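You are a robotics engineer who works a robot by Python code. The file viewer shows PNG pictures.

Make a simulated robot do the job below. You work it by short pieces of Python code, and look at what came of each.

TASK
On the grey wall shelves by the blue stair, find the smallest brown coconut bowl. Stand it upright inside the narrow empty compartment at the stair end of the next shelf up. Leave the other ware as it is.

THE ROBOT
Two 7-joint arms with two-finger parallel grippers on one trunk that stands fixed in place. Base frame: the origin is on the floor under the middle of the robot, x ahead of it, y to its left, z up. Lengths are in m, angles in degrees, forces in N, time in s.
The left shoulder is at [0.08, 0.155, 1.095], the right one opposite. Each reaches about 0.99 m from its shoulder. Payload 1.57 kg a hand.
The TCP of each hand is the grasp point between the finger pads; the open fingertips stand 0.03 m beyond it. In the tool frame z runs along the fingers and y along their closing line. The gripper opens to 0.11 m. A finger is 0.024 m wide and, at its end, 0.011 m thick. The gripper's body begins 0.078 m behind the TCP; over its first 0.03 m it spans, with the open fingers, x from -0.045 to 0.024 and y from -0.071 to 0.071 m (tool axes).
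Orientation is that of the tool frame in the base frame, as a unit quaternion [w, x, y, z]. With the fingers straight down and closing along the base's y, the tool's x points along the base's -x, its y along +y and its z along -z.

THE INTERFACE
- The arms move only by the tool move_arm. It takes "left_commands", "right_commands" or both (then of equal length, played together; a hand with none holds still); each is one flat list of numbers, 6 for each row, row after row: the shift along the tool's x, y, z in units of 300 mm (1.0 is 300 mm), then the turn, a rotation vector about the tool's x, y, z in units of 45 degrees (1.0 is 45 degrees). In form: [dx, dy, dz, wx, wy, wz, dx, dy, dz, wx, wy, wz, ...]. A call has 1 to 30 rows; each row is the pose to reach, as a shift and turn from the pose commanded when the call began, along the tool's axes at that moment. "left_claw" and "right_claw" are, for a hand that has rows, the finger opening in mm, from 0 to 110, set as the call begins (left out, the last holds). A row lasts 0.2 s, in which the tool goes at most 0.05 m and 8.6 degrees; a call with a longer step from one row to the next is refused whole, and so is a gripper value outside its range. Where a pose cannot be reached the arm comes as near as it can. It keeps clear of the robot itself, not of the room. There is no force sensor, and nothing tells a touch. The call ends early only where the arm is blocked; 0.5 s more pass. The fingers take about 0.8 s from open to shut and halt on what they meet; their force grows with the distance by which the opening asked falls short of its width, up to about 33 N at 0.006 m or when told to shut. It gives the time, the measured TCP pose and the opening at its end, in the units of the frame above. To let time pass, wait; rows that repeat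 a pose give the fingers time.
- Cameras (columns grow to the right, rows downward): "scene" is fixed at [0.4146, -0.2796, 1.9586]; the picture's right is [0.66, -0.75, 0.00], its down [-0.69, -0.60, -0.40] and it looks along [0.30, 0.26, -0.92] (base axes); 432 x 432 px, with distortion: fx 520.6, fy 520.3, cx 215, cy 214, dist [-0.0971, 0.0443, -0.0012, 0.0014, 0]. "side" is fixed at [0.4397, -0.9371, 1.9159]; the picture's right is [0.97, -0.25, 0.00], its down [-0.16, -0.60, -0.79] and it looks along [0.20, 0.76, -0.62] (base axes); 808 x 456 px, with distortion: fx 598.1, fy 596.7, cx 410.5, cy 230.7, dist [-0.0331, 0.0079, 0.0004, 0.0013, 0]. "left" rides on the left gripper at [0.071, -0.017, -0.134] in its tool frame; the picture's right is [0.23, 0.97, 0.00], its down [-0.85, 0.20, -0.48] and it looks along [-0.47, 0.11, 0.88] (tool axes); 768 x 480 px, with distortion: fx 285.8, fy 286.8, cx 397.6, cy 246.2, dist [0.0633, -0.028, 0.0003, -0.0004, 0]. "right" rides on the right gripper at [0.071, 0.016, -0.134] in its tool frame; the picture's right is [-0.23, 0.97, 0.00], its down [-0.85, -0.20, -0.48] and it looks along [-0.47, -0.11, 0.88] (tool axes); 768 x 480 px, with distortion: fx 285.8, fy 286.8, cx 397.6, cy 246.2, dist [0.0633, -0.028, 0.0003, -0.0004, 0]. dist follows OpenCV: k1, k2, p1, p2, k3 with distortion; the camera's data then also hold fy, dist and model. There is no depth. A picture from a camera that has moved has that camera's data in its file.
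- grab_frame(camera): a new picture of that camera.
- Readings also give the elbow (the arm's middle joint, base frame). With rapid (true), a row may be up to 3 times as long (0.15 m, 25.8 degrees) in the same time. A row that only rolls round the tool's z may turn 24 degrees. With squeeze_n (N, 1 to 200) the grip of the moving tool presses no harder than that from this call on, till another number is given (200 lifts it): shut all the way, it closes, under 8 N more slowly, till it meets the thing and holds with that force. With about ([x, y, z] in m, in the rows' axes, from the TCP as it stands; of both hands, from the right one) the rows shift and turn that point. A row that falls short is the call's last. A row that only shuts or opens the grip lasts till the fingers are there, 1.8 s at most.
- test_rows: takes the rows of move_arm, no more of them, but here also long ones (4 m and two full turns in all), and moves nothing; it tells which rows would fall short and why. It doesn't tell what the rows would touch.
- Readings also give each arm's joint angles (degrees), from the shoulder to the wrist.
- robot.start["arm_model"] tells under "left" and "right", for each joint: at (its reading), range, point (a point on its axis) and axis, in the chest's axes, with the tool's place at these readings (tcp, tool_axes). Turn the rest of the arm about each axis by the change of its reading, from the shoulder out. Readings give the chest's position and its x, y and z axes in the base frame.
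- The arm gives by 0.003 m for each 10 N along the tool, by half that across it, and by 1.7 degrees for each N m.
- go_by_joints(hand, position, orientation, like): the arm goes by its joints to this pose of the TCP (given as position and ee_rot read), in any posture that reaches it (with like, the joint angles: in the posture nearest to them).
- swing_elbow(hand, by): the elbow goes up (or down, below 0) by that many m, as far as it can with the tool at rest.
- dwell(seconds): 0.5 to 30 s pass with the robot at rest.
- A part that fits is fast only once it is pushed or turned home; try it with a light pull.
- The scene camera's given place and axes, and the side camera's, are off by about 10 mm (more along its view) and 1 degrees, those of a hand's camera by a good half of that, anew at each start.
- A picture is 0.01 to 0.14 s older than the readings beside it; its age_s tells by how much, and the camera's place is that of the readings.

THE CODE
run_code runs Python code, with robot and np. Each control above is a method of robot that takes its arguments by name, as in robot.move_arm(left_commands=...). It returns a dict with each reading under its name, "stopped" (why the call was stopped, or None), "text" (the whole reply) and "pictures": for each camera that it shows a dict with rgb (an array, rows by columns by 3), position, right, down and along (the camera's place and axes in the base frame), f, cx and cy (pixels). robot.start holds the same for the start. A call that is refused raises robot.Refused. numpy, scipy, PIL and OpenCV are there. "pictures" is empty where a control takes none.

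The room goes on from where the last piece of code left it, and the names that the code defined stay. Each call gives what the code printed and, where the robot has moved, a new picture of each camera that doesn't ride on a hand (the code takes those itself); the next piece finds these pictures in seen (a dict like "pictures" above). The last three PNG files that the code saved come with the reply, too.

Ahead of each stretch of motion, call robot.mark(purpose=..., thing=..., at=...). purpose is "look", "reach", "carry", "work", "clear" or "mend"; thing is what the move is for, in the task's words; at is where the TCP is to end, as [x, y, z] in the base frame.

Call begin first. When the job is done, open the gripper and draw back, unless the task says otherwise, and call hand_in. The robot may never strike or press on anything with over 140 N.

Request:
begin()

```text
The code runs in /workdir/runs/start0.
t: 0.0
left_position: [0.3378, 0.1065, 1.3981]
left_ee_rot: [0.0, 0.0, 1.0, -0.001]
left_gripper_width: 0.11
left_joint angles: [-5.2, -10.9, 16.9, 83.1, -5.8, 110.6, 19.8]
left_elbow: [0.0379, 0.2115, 1.4834]
right_position: [0.4211, -0.2929, 1.3746]
right_ee_rot: [0.0, 0.0, 1.0, 0.001]
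right_gripper_width: 0.1097
right_joint angles: [7.3, -2.1, -1.4, 73.9, -9.5, 106.5, -11.6]
right_elbow: [0.1035, -0.2228, 1.4828]
chest position: [0.082, 0.0003, 1.0943]
chest axes: [[1.0, 0.0002, -0.0019], [-0.0002, 1.0, 0.0003], [0.0019, -0.0003, 1.0]]
at 0 s; pictures: scene, side
```

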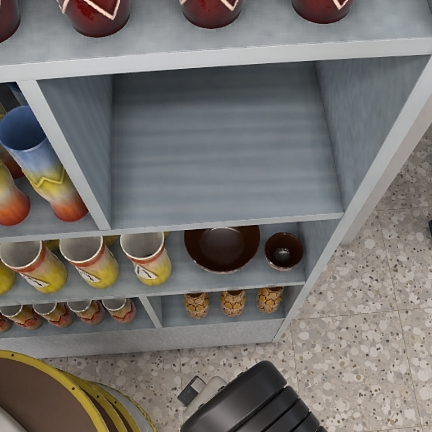

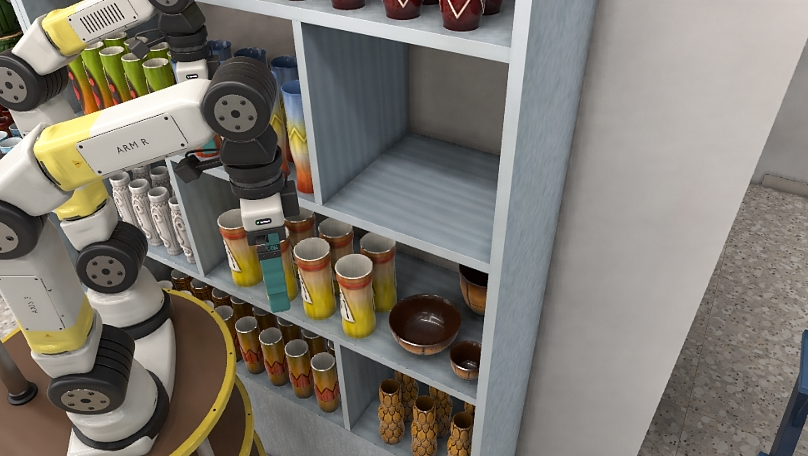

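```python
from PIL import Image
import cv2
print(robot.start.keys())
print(robot.start['arm_model'])
pics={}
for c in ['scene','side','left','right']:
    r=robot.grab_frame(camera=c)
    p=r['pictures'][c]
    pics[c]=p
    print(c,{k:v for k,v in p.items() if k!='rgb'})
Image.fromarray(pics['right']['rgb']).save('r.png')
Image.fromarray(pics['scene']['rgb']).resize((1296,1296),Image.LANCZOS).save('sc.png')
Image.fromarray(pics['side']['rgb']).resize((1616,912),Image.LANCZOS).save('si.png')
```

```text
dict_keys(['stopped', 'text', 't', 'left_position', 'left_ee_rot', 'left_gripper_width', 'left_joint angles', 'left_elbow', 'right_position', 'right_ee_rot', 'right_gripper_width', 'right_joint angles', 'right_elbow', 'chest position', 'chest axes', 'pictures', 'arm_model'])
{'left': {'at': [-5.19, -10.88, 16.87, 83.05, -5.75, 110.64, 19.81], 'range': [[-129.0, 129.0], [-84.0, 118.0], [-147.0, 147.0], [2.0, 147.0], [-164.0, 164.0], [-115.0, 115.0], [-172.0, 172.0]], 'point': [[-0.0018, 0.1314, -0.1478], [-0.0021, 0.1553, 0.0002], [-0.0244, 0.1757, 0.1139], [-0.0415, 0.2103, 0.3885], [0.0449, 0.1832, 0.4638], [0.2529, 0.1083, 0.5477], [0.2531, 0.1083, 0.4777]], 'axis': [[-0.0019, 0.1596, 0.9872], [0.0907, 0.9831, -0.1588], [0.1899, -0.1736, -0.9663], [0.3705, 0.9241, -0.0932], [-0.8795, 0.3169, -0.3549], [0.3387, 0.9409, 0.0006], [-0.0027, 0.0004, 1.0]], 'slides': [False, False, False, False, False, False, False], 'tcp': [0.2535, 0.1082, 0.3048], 'tool_axes': [[-1.0, -0.0003, -0.0027], [-0.0003, 1.0, -0.0004], [0.0027, -0.0004, -1.0]]}, 'right': {'at': [7.33, -2.13, -1.37, 73.94, -9.52, 106.52, -11.58], 'range': [[-129.0, 129.0], [-84.0, 118.0], [-147.0, 147.0], [2.0, 147.0], [-164.0, 164.0], [-115.0, 115.0], [-172.0, 172.0]], 'point': [[-0.0018, -0.1308, -0.1478], [-0.0021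, -0.1547, 0.0003], [-0.0066, -0.1728, 0.1165], [0.0208, -0.2212, 0.3881], [0.1133, -0.2465, 0.4564], [0.3352, -0.2919, 0.5243], [0.3354, -0.2919, 0.4543]], 'axis': [[0.0019, 0.159, -0.9873], [0.1272, 0.9792, 0.158], [-0.0387, -0.1542, 0.9873], [0.1509, 0.9758, 0.1584], [0.9385, -0.1917, 0.2871], [0.2001, 0.9798, -0.0001], [0.0028, -0.0007, -1.0]], 'slides': [False, False, False, False, False, False, False], 'tcp': [0.3359, -0.292, 0.2813], 'tool_axes': [[-1.0, -0.0005, -0.0028], [-0.0005, 1.0, -0.0007], [0.0028, -0.0007, -1.0]]}}
scene {'position': array([ 0.4146, -0.2796,  1.9586]), 'right': array([ 0.6595, -0.7517,  0.    ]), 'down': array([-0.6892, -0.6048, -0.399 ]), 'along': array([ 0.2999,  0.2632, -0.9169]), 'f': 520.6, 'cx': 215.0, 'cy': 214.0, 'fy': 520.3, 'dist': array([-0.0971,  0.0443, -0.0012,  0.0014,  0.    ]), 'model': 'radial', 'age_s': 0.038}
side {'position': array([ 0.4397, -0.9371,  1.9159]), 'right': array([ 0.9677, -0.2522,  0.    ]), 'down': array([-0.1555, -0.5968, -0.7871]), 'along': array([ 0.1985,  0.7617, -0.6168]), 'f': 598.1, 'cx': 410.5, 'cy': 230.7, 'fy': 596.7, 'dist': array([-0.0331,  0.0079,  0.0004,  0.0013,  0.    ]), 'model': 'radial', 'age_s': 0.036}
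left {'position': array([0.268 , 0.0921, 1.5333]), 'right': array([-2.282e-01,  9.736e-01, -8.000e-04]), 'down': array([0.8551, 0.2008, 0.478 ]), 'along': array([ 0.4656,  0.1084, -0.8784]), 'f': 285.8, 'cx': 397.6, 'cy': 246.2, 'fy': 286.8, 'dist': array([ 0.0633, -0.028 ,  0.0003, -0.0004,  0.    ]), 'model': 'radial', 'age_s': 0.042}
right {'position': array([ 0.3486, -0.2776,  1.5089]), 'right': array([2.268e-01, 9.739e-01, 5.000e-04]), 'down': array([ 0.8549, -0.1993,  0.479 ]), 'along': array([ 0.4667, -0.1083, -0.8778]), 'f': 285.8, 'cx': 397.6, 'cy': 246.2, 'fy': 286.8, 'dist': array([ 0.0633, -0.028 ,  0.0003, -0.0004,  0.    ]), 'model': 'radial', 'age_s': 0.032}
at 0 s; pictures: r.png, sc.png, si.png
```

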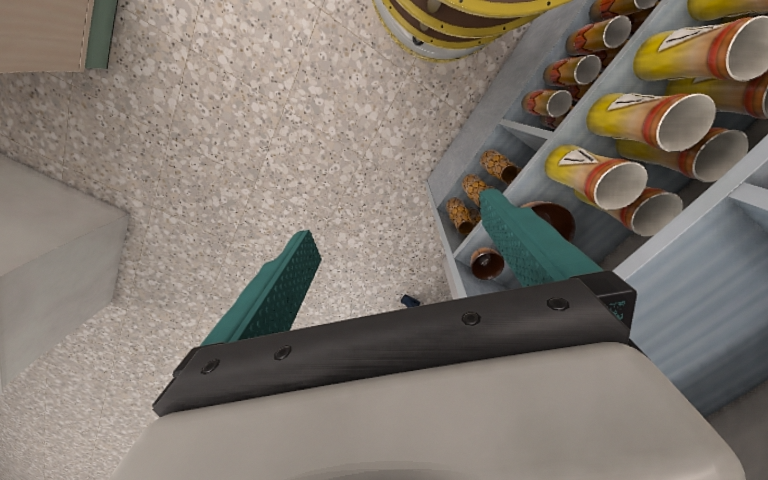

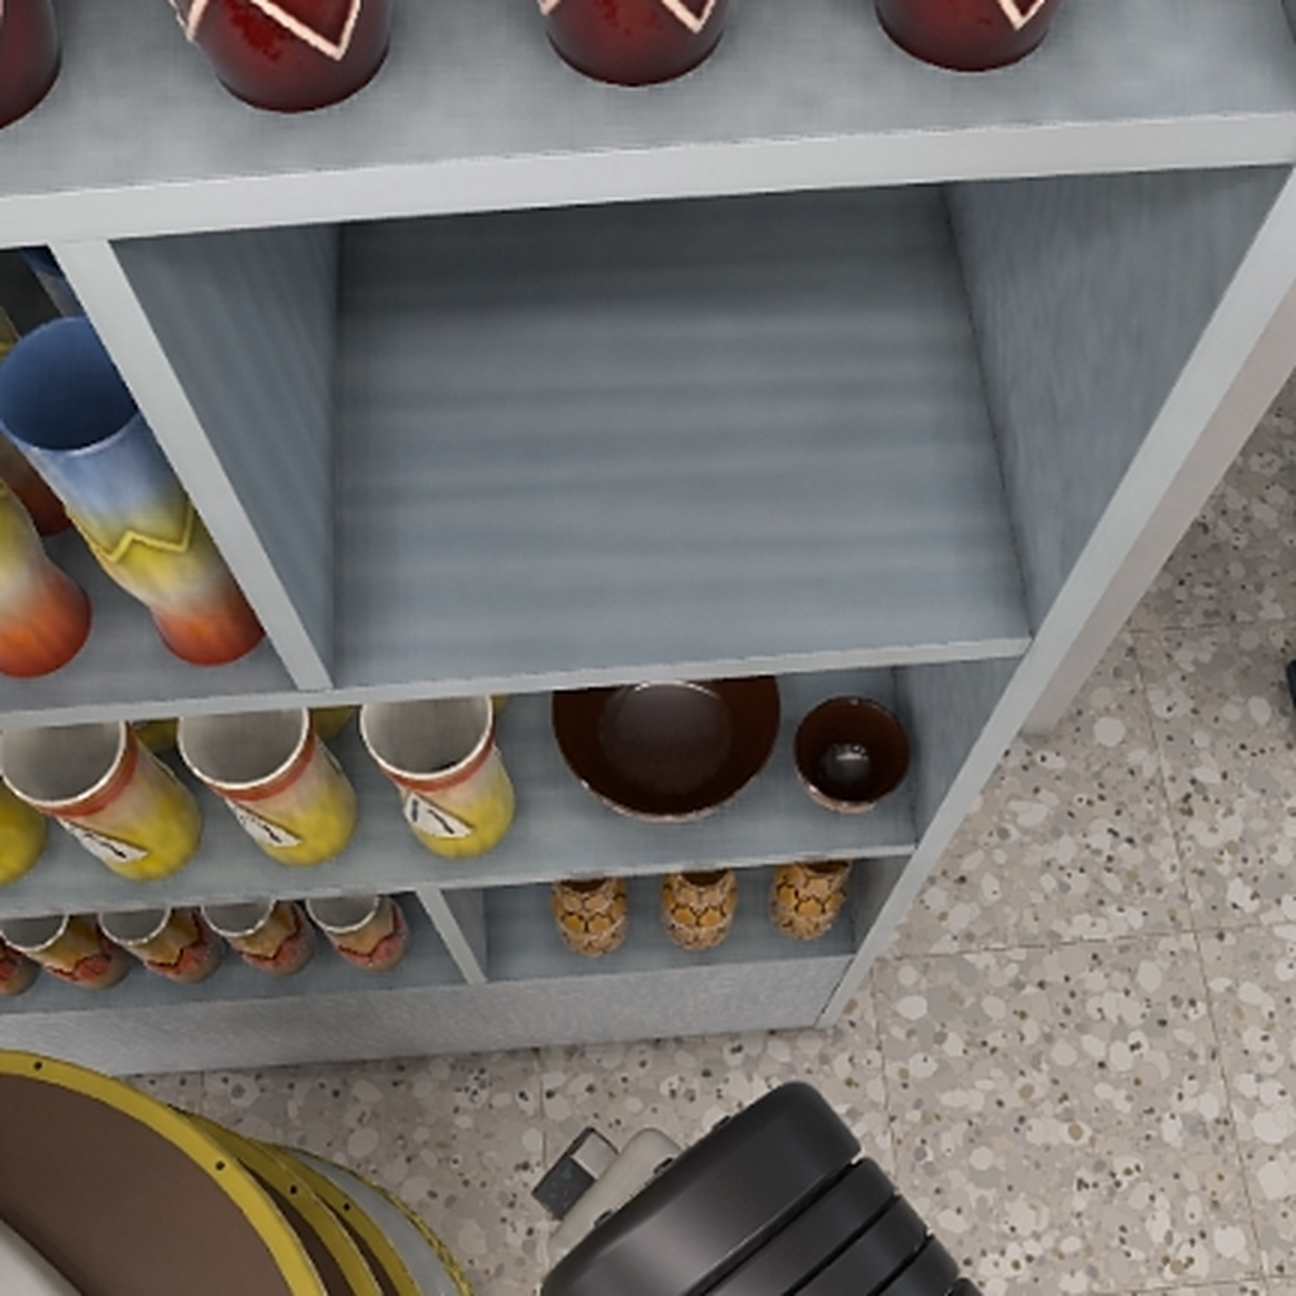

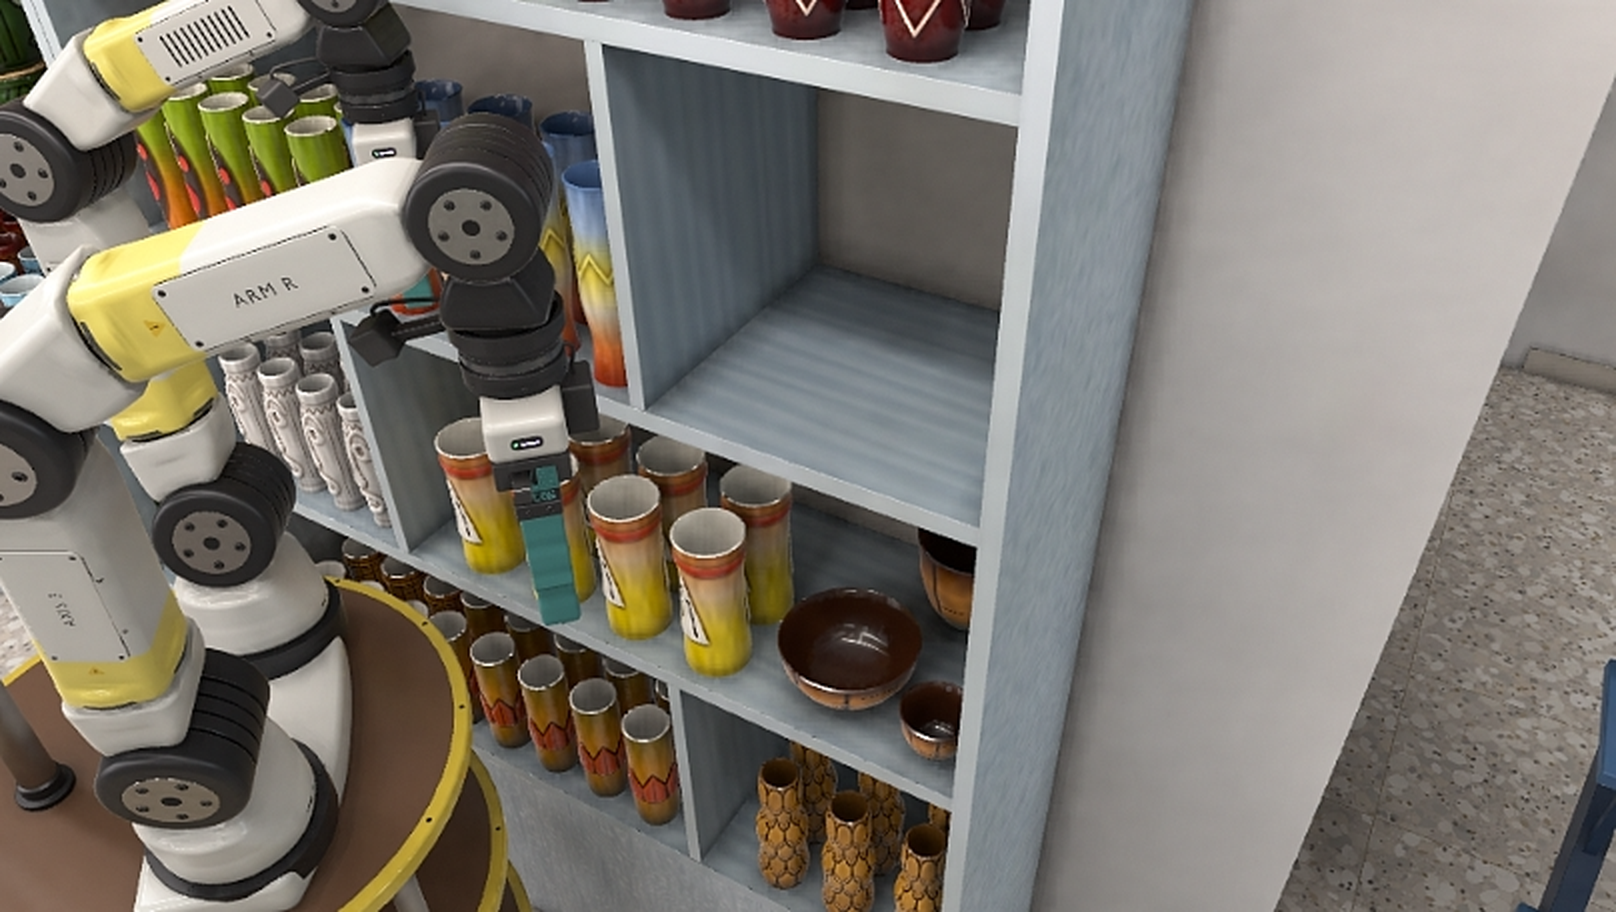

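```python
def crop(p,box,s,name):
    im=Image.fromarray(p['rgb']).crop(box)
    im=im.resize((im.width*s,im.height*s),Image.BICUBIC)
    im.save(name)
Image.fromarray(pics['left']['rgb']).resize((1536,960),Image.LANCZOS).save('l.png')
crop(pics['side'],(360,220,520,420),6,'a.png')
crop(pics['right'],(420,130,720,330),5,'b.png')
```

```text
at 0 s; pictures: l.png, a.png, b.png
```

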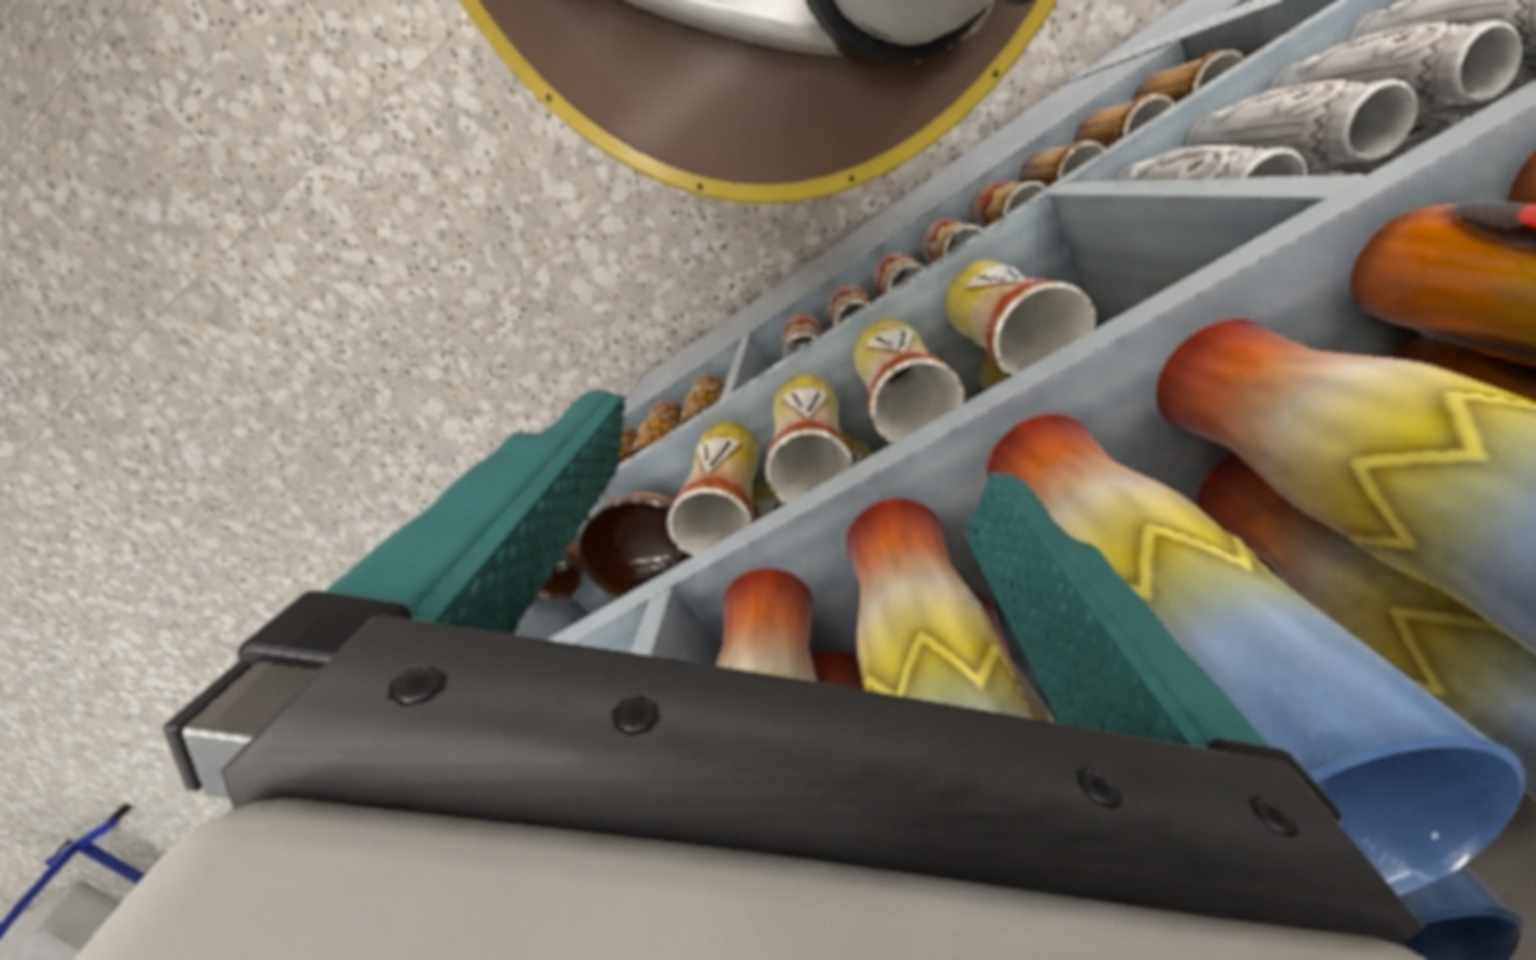

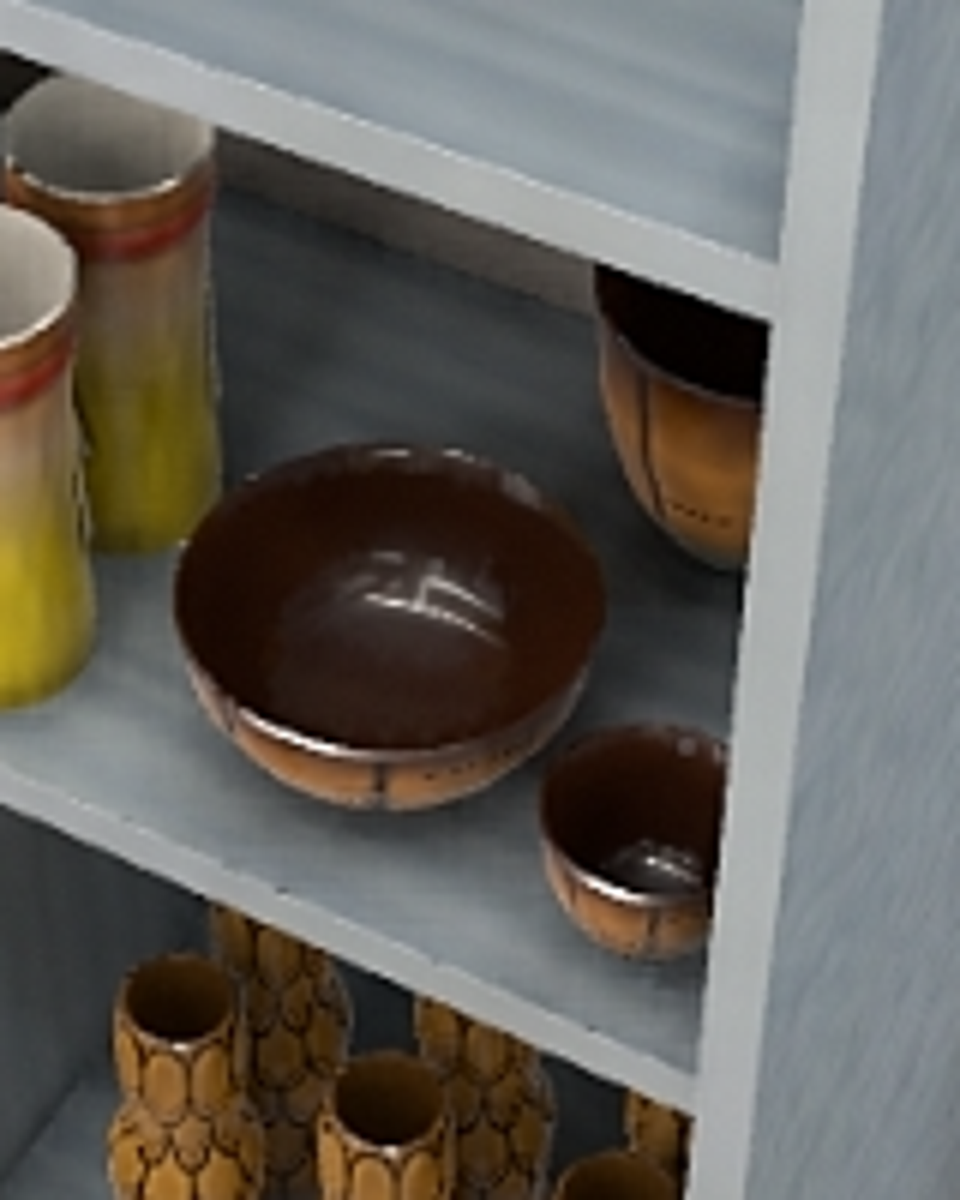

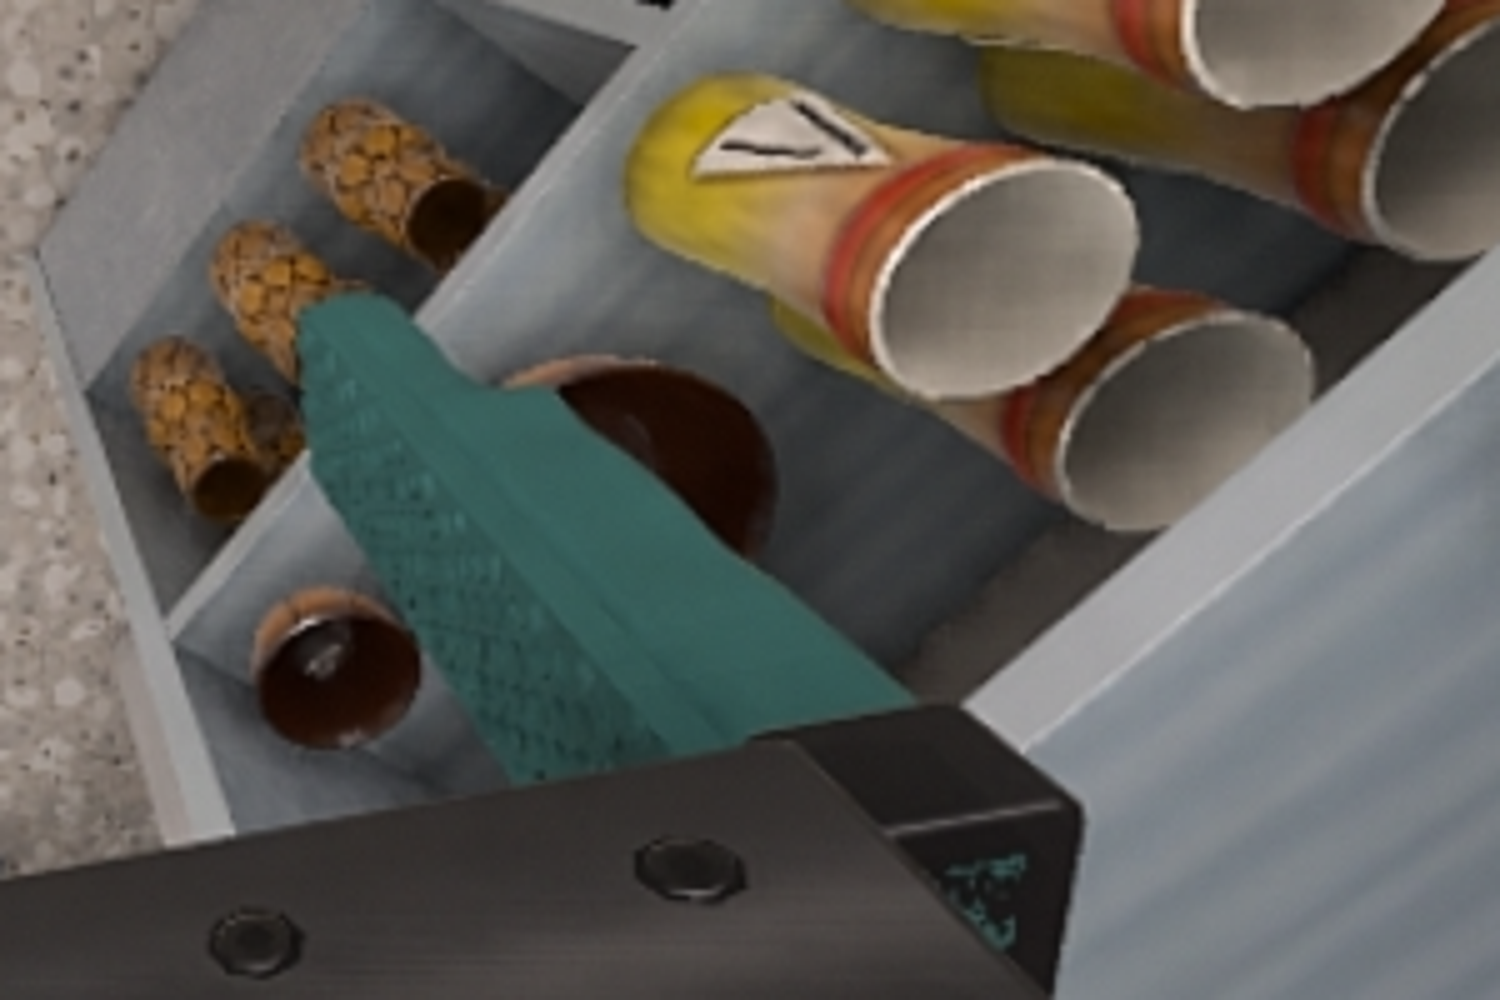

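```python
from scipy.spatial.transform import Rotation as Rot
def ray(p,u,v):
    K=np.array([[p['f'],0,p['cx']],[0,p['fy'],p['cy']],[0,0,1]])
    xy=cv2.undistortPointsIter(np.array([[[u,v]]],float),K,np.array(p['dist']),None,None,(cv2.TERM_CRITERIA_COUNT|cv2.TERM_CRITERIA_EPS,100,1e-9))[0,0]
    d=xy[0]*p['right']+xy[1]*p['down']+p['along']
    return np.array(p['position']),d/np.linalg.norm(d)
def proj(p,X):
    X=np.atleast_2d(X)-p['position']
    c=np.stack([X@p['right'],X@p['down'],X@p['along']],1)
    K=np.array([[p['f'],0,p['cx']],[0,p['fy'],p['cy']],[0,0,1]])
    return cv2.projectPoints(c,np.zeros(3),np.zeros(3),K,np.array(p['dist']))[0][:,0]
def tri(obs):
    A=np.zeros((3,3));b=np.zeros(3);rs=[]
    for p,u,v in obs:
        o,d=ray(p,u,v);M=np.eye(3)-np.outer(d,d);A+=M;b+=M@o;rs.append((o,M))
    X=np.linalg.solve(A,b)
    return X,[round(float(np.linalg.norm(M@(X-o))),4) for o,M in rs]
def onz(p,u,v,z):
    o,d=ray(p,u,v);return o+d*(z-o[2])/d[2]
sc,si,rc,lc=pics['scene'],pics['side'],pics['right'],pics['left']
S=lambda u,v:(sc,(u+.5)/3-.5,(v+.5)/3-.5)
D=lambda u,v:(si,(u+.5)/2-.5,(v+.5)/2-.5)
Da=lambda u,v:(si,360+(u+.5)/6-.5,220+(v+.5)/6-.5)
Rb=lambda u,v:(rc,420+(u+.5)/5-.5,130+(v+.5)/5-.5)
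L=lambda u,v:(lc,(u+.5)/2-.5,(v+.5)/2-.5)
np.set_printoptions(precision=4,suppress=True)
P={
'upFL':[S(331,687),D(644,410)],
'upFL3':[S(331,687),D(644,410),L(668,592)],
'upFR':[S(1030,638),Da(778,265)],
'topFL':[S(107,239),D(601,42)],
'topFR':[S(1293,164),D(1019,126)],
'lowFR':[S(915,843),Da(697,1077)],
'lowFR3':[S(915,843),Da(697,1077),Rb(175,642)],
'small':[S(852,750),Da(648,815)],
'small3':[S(852,750),Da(648,815),Rb(338,680)],
'big':[S(666,715),Da(390,598)],
'cup':[S(426,722),D(709,535),Rb(1003,280),L(710,520)],
}
for k,v in P.items(): print(k,*tri(v))
```

```text
upFL [0.5202 0.0298 1.2352] [0.0086, 0.0086]
upFL3 [0.5255 0.0528 1.2153] [0.0142, 0.0121, 0.0117]
upFR [ 0.7741 -0.2173  1.2357] [0.0068, 0.0068]
topFL [0.5164 0.0204 1.601 ] [0.0077, 0.0077]
topFR [ 0.7681 -0.2191  1.6002] [0.0044, 0.0044]
lowFR [ 0.7788 -0.2166  0.8492] [0.008, 0.008]
lowFR3 [ 0.7784 -0.2158  0.8431] [0.0103, 0.0062, 0.0049]
small [ 0.7825 -0.1444  0.9085] [0.0093, 0.0093]
small3 [ 0.7822 -0.1437  0.9018] [0.0118, 0.0074, 0.0059]
big [ 0.7151 -0.0297  0.9201] [0.0062, 0.0062]
cup [0.5822 0.0663 1.0208] [0.008, 0.0114, 0.0069, 0.0121]
at 0 s; pictures: none, as the robot has not moved
```

```python
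def avg(c,n=6):
    ps=[robot.grab_frame(camera=c)['pictures'][c] for i in range(n)]
    p=dict(ps[0]);p['rgb']=np.mean([q['rgb'] for q in ps],0).astype(np.uint8);return p
sc,si,rc,lc=[avg(c) for c in ['scene','side','right','left']]
def crop(p,box,s,name,g=0.7):
    a=(255*(p['rgb']/255.)**g).astype(np.uint8)
    im=Image.fromarray(a).crop(box)
    im=im.resize((im.width*s,im.height*s),Image.BICUBIC)
    im.save(name);return im
crop(sc,(175,200,355,310),8,'a.png')
crop(si,(380,250,510,410),8,'b.png')
crop(rc,(440,190,600,310),9,'c.png')
```

```text
at 0 s; pictures: a.png, b.png, c.png
```

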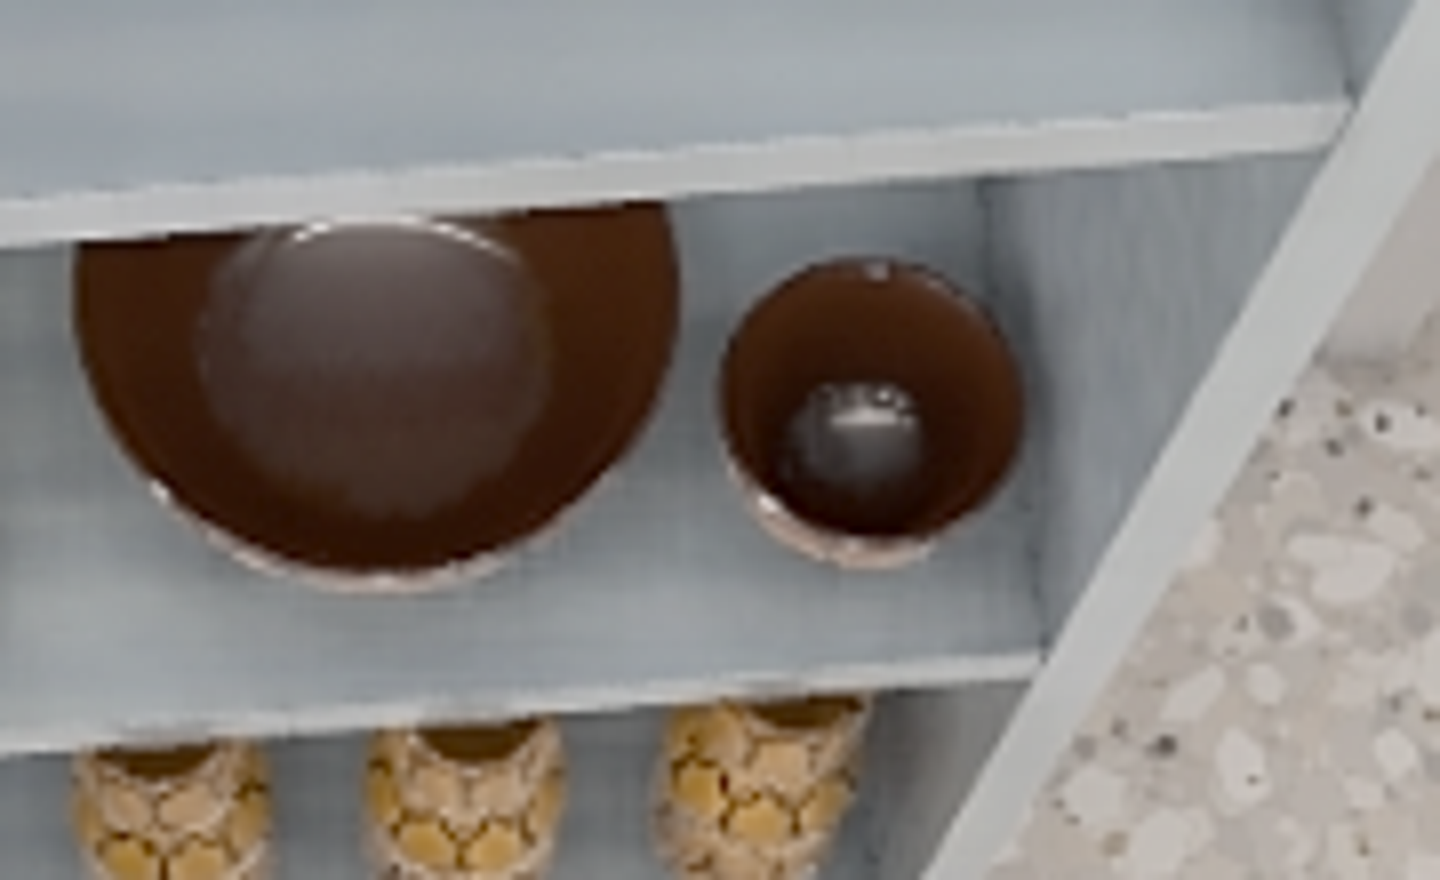

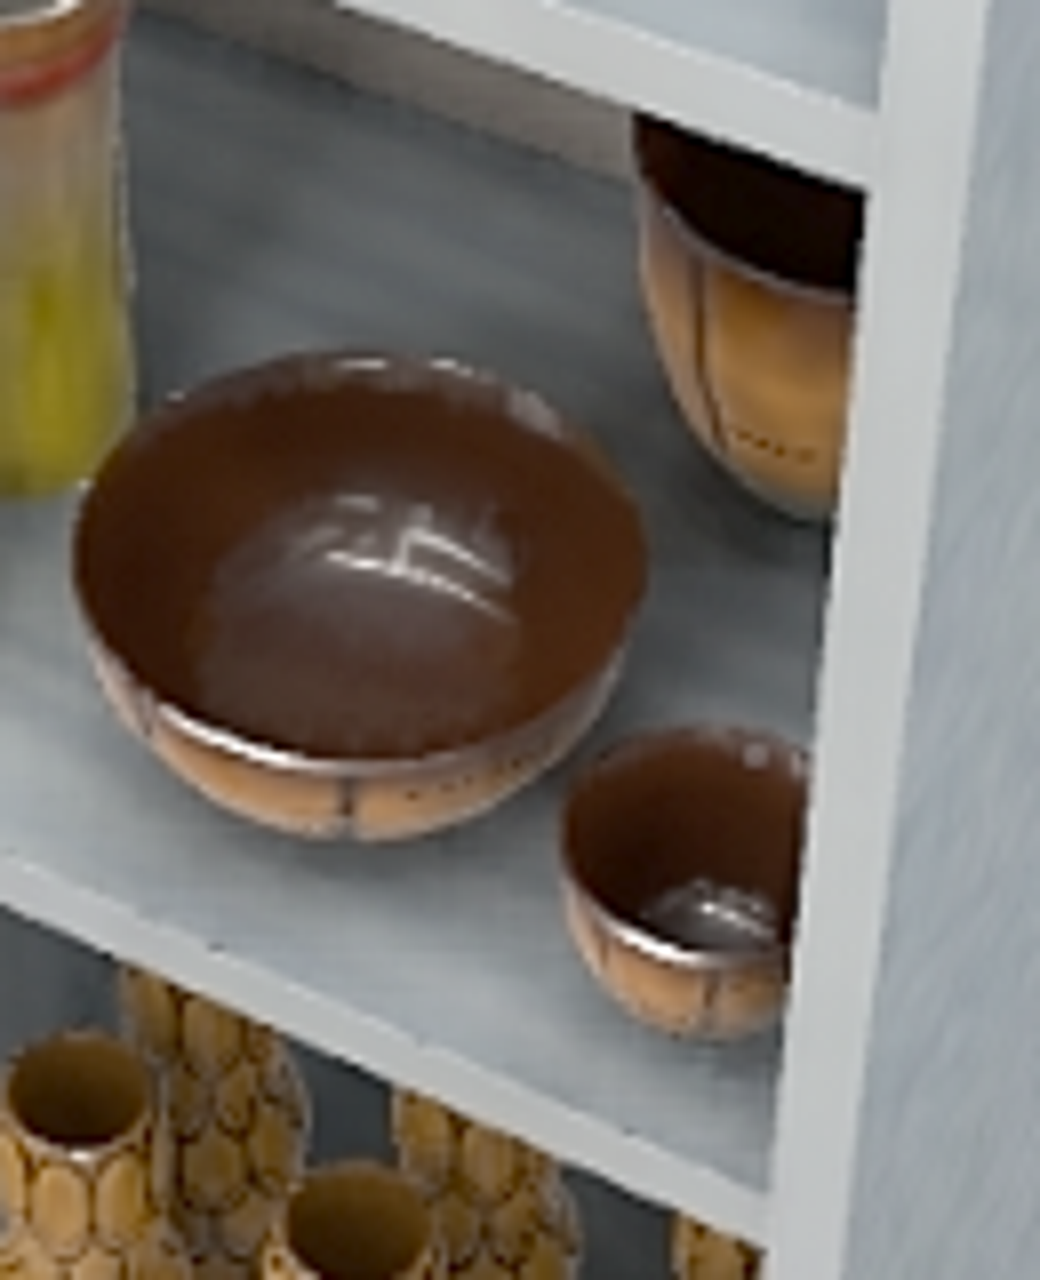

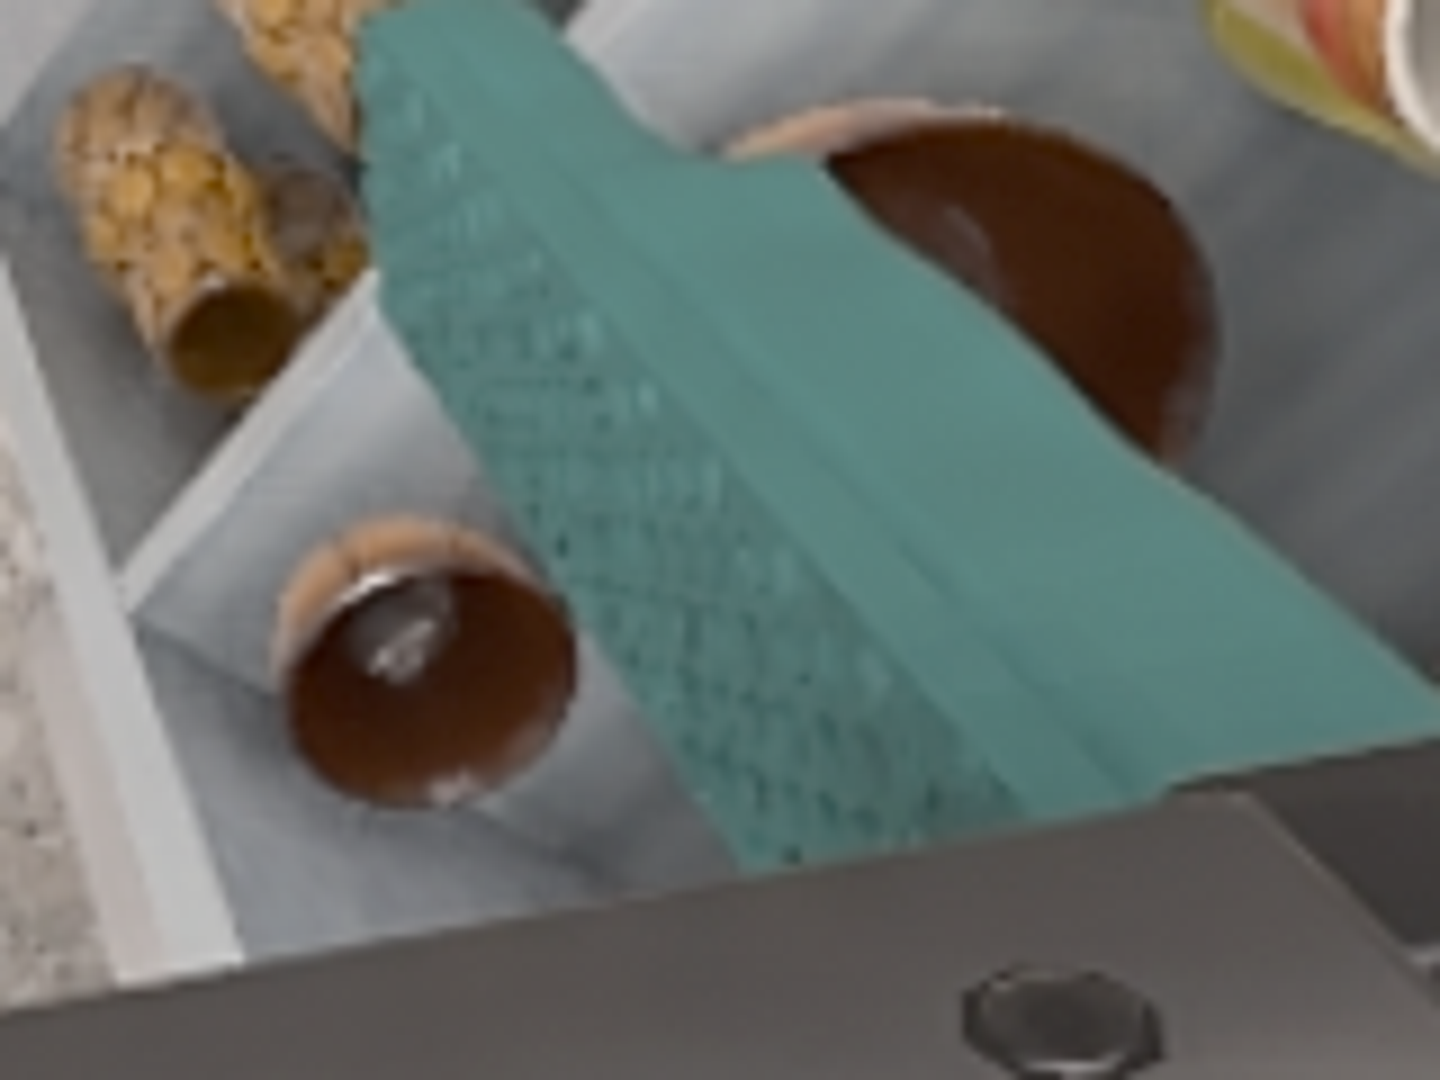

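```python
from scipy.optimize import least_squares
def px(box,s): return lambda u,v:(box[0]+(u+.5)/s-.5,box[1]+(v+.5)/s-.5)
A=px((175,200),8);B=px((380,250),8);C=px((440,190),9);S3=px((0,0),3);D2=px((0,0),2);R5=px((420,130),5);I1=px((0,0),1)
views={'sc':(sc,'sc'),'si':(si,'si'),'rc':(rc,'rh'),'lc':(lc,'lh')}
names=['ox','oy','yaw','zl','zu','zt','th','W','st','sn','sz','sR','bt','bn','bz','bR','ct','cn','cz','depth','W2']
x0=dict(ox=.778,oy=-.216,yaw=-.772,zl=.845,zu=1.23,zt=1.6,th=.025,W=.354,st=-.048,sn=.054,sz=.905,sR=.04,bt=-.176,bn=.089,bz=.915,bR=.078,ct=-.338,cn=.066,cz=1.02,depth=.35,W2=.8)
def frame(m):
    c,s=np.cos(m['yaw']),np.sin(m['yaw']);return np.array([m['ox'],m['oy'],0]),np.array([[c,-s,0],[s,c,0],[0,0,1]])
pts=[('sc',S3(331,687),lambda m:(-m['W'],0,m['zu'])),('si',D2(644,410),lambda m:(-m['W'],0,m['zu'])),('lc',D2(668,592),lambda m:(-m['W'],0,m['zu'])),
('sc',A(1354,101),lambda m:(0,0,m['zu'])),('si',B(876,112),lambda m:(0,0,m['zu'])),
('sc',A(1326,149),lambda m:(0,0,m['zu']-m['th'])),('si',B(867,193),lambda m:(0,0,m['zu']-m['th'])),
('sc',S3(107,239),lambda m:(-m['W'],0,m['zt'])),('si',D2(601,42),lambda m:(-m['W'],0,m['zt'])),
('sc',S3(1293,164),lambda m:(0,0,m['zt'])),('si',D2(1019,126),lambda m:(0,0,m['zt'])),
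('sc',A(1043,650),lambda m:(0,0,m['zl'])),('si',B(772,1203),lambda m:(0,0,m['zl'])),('rc',C(135,617),lambda m:(0,0,m['zl'])),
('sc',A(1030,679),lambda m:(0,0,m['zl']-m['th'])),('si',B(767,1250),lambda m:(0,0,m['zl']-m['th'])),('rc',C(118,577),lambda m:(0,0,m['zl']-m['th'])),
('si',D2(818,265),lambda m:(-m['W'],m['depth'],m['zu'])),
('sc',S3(426,722),lambda m:(m['ct'],m['cn'],m['cz'])),('si',D2(709,535),lambda m:(m['ct'],m['cn'],m['cz'])),('rc',R5(1003,280),lambda m:(m['ct'],m['cn'],m['cz'])),('lc',D2(710,520),lambda m:(m['ct'],m['cn'],m['cz'])),
('rc',I1(745,183),lambda m:(-m['W']-0.018,0,m['zu'])),
('lc',D2(1053,194),lambda m:(-m['W2'],0,m['zl'])),('si',D2(410,553),lambda m:(-m['W2'],0,m['zl'])),
('lc',D2(1322,199),lambda m:(-m['W2'],0,m['zu']-m['th'])),
]
pts=[p for p in pts if not(p[0]=='rc' and p[1][0]>700)]
lines=[('rc',R5(1025,748),lambda m:((0,0,m['zu']),(1,0,0))),('rc',R5(1495,335),lambda m:((0,0,m['zu']),(1,0,0))),
('rc',R5(967,707),lambda m:((0,0,m['zu']-m['th']),(1,0,0))),('rc',R5(1495,252),lambda m:((0,0,m['zu']-m['th']),(1,0,0))),
('rc',C(243,962),lambda m:((0,0,0),(0,0,1))),('rc',R5(85,392),lambda m:((0,0,0),(0,0,1))),
('sc',S3(855,955),lambda m:((0,0,0),(0,0,1))),
('rc',C(600,880),lambda m:((0,0,m['zl']),(0,1,0))),('sc',A(982,185),lambda m:((0,0,m['zl']),(0,1,0))),
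('sc',S3(945,186),lambda m:((0,0,m['zu']),(0,1,0))),('sc',S3(340,228),lambda m:((-m['W'],0,m['zu']),(0,1,0))),
]
circ=[('sc',[A(*q) for q in [(717,400),(1026,400),(872,255),(872,545),(765,297),(982,298),(762,500),(980,505)]],'s'),
('si',[B(*q) for q in [(559,840),(700,722),(700,966),(600,755),(600,927),(800,745),(790,945)]],'s'),
('rc',[C(*q) for q in [(285,712),(578,662),(410,810),(450,566),(330,612),(535,762),(320,780),(545,595)]],'s'),
('sc',[A(*q) for q in [(71,290),(682,290),(380,581),(158,492),(600,485),(667,203)]],'b'),
('si',[B(*q) for q in [(72,555),(650,560),(360,346),(360,776),(160,708),(560,705),(170,402),(550,402)]],'b'),
('rc',[C(*q) for q in [(970,115),(1100,147),(1220,320),(1190,430),(1185,225),(830,152)]],'b')]
def corr(p,d):
    Rm=np.stack([p['right'],p['down'],p['along']],1)
    u,_,vt=np.linalg.svd(Rm);Rm=u@vt
    R2=Rm@Rot.from_rotvec(d[3:]).as_matrix();q=dict(p)
    q['position']=p['position']+Rm@d[:3];q['right'],q['down'],q['along']=R2.T;return q
cams=['sc','si','rh','lh']
sig={'sc':[.007,.007,.014]+[.011]*3,'si':[.007,.007,.014]+[.011]*3,'rh':[.004,.004,.007]+[.007]*3,'lh':[.004,.004,.007]+[.007]*3}
def unpack(x):
    m=dict(zip(names,x));dd={c:x[len(names)+6*i:len(names)+6*i+6] for i,c in enumerate(cams)}
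    return m,dd,{k:corr(p,dd[c]) for k,(p,c) in views.items()}
extra=[]
def res(x):
    m,dd,V=unpack(x);O,F=frame(m);r=[]
    for v,uv,f in pts: r+=list((proj(V[v],O+F@np.array(f(m)))[0]-uv)/0.7)
    for v,uv,f in lines:
        a,b=f(m);a=O+F@np.array(a);b=F@np.array(b);o,d=ray(V[v],*uv);nn=np.cross(a-o,b);r.append(d@nn/np.linalg.norm(nn)*V[v]['f']/0.7)
    for v,uvs,k in circ:
        c=O+F@np.array([m[k+'t'],m[k+'n'],m[k+'z']])
        for uv in uvs:
            X=onz(V[v],*uv,c[2]);r.append((np.linalg.norm(X-c)-m[k+'R'])/np.linalg.norm(c-V[v]['position'])*V[v]['f']/0.6)
    for v,uv,X,s in extra: r+=list((proj(V[v],X)[0]-uv)/s)
    for c in cams: r+=list(dd[c]/np.array(sig[c]))
    return np.array(r)
xx=np.r_[[x0[k] for k in names],np.zeros(24)]
sol=least_squares(res,xx,loss='soft_l1');m,dd,V=unpack(sol.x)
cov=np.linalg.inv(sol.jac.T@sol.jac)
for i,k in enumerate(names):print(k,round(m[k],4),round(cov[i,i]**.5,4))
print(dd);print(np.round(res(sol.x),1))
```

```text
ox 0.7912 0.0082
oy -0.2068 0.0049
yaw -0.7804 0.0064
zl 0.8139 0.0127
zu 1.207 0.0078
zt 1.5795 0.0053
th 0.023 0.0013
W 0.3684 0.005
st -0.0494 0.001
sn 0.0585 0.0017
sz 0.8753 0.012
sR 0.0426 0.0007
bt -0.1833 0.0026
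bn 0.0986 0.0023
bz 0.8849 0.012
bR 0.0842 0.0012
ct -0.3434 0.0048
cn 0.049 0.0032
cz 1.0171 0.0111
depth 0.3497 0.0057
W2 0.8141 0.0114
{'sc': array([-0.0083, -0.0058,  0.0001, -0.0043, -0.0022,  0.0049]), 'si': array([ 0.0188,  0.0109,  0.0023,  0.0034, -0.0023,  0.0072]), 'rh': array([ 0.0026,  0.0003, -0.0033,  0.0024,  0.008 , -0.0006]), 'lh': array([-0.0028, -0.0026, -0.0047,  0.0134, -0.0052,  0.0137])}
[ 0.7  0.1  0.2  0.4 -1.5 -1.2 -0.3  0.3  0.6  0.6  0.2 -0.2  0.8 -0.
 -0.3 -1.  -0.1  0.2 -0.2  0.4 -0.2  0.1  0.2  0.2 -0.1 -0.5 -0.9 -0.3
  0.3 -1.1 -0.1  0.3 -0.3  0.2 -0.1 -0.2  0.4  0.3 -3.1 -2.2 -1.7  0.4
  2.3  0.4 -1.3 -0.4 -0.1 -0.5  0.5  0.6  0.7  3.7 -1.1 -0.5  1.2 -0.2
  0.7 -0.1  0.9 -0.1  1.2  0.3 -0.1  0.2 -0.3 -0.8  0.9  0.4 -0.8  0.1
  0.2  1.7  0.   1.9  0.7 -0.8 -0.1 -0.6 -0.2 -0.6 -0.2 -0.2 -0.1 -0.3
  0.4 -0.1  0.5  0.2 -0.6  0.2 -0.1  0.3  1.1  1.7 -0.2 -1.4 -0.5  0.3
  0.7  0.   0.1 -1.9 -0.5 -1.2 -1.2 -0.8  0.  -0.4 -0.2  0.4  2.7  1.6
  0.2  0.3 -0.2  0.7  0.6  0.1 -0.5  0.3  1.1 -0.1 -0.7 -0.7 -0.7  1.9
 -0.7  2. ]
at 0 s; pictures: none, as the robot has not moved
```

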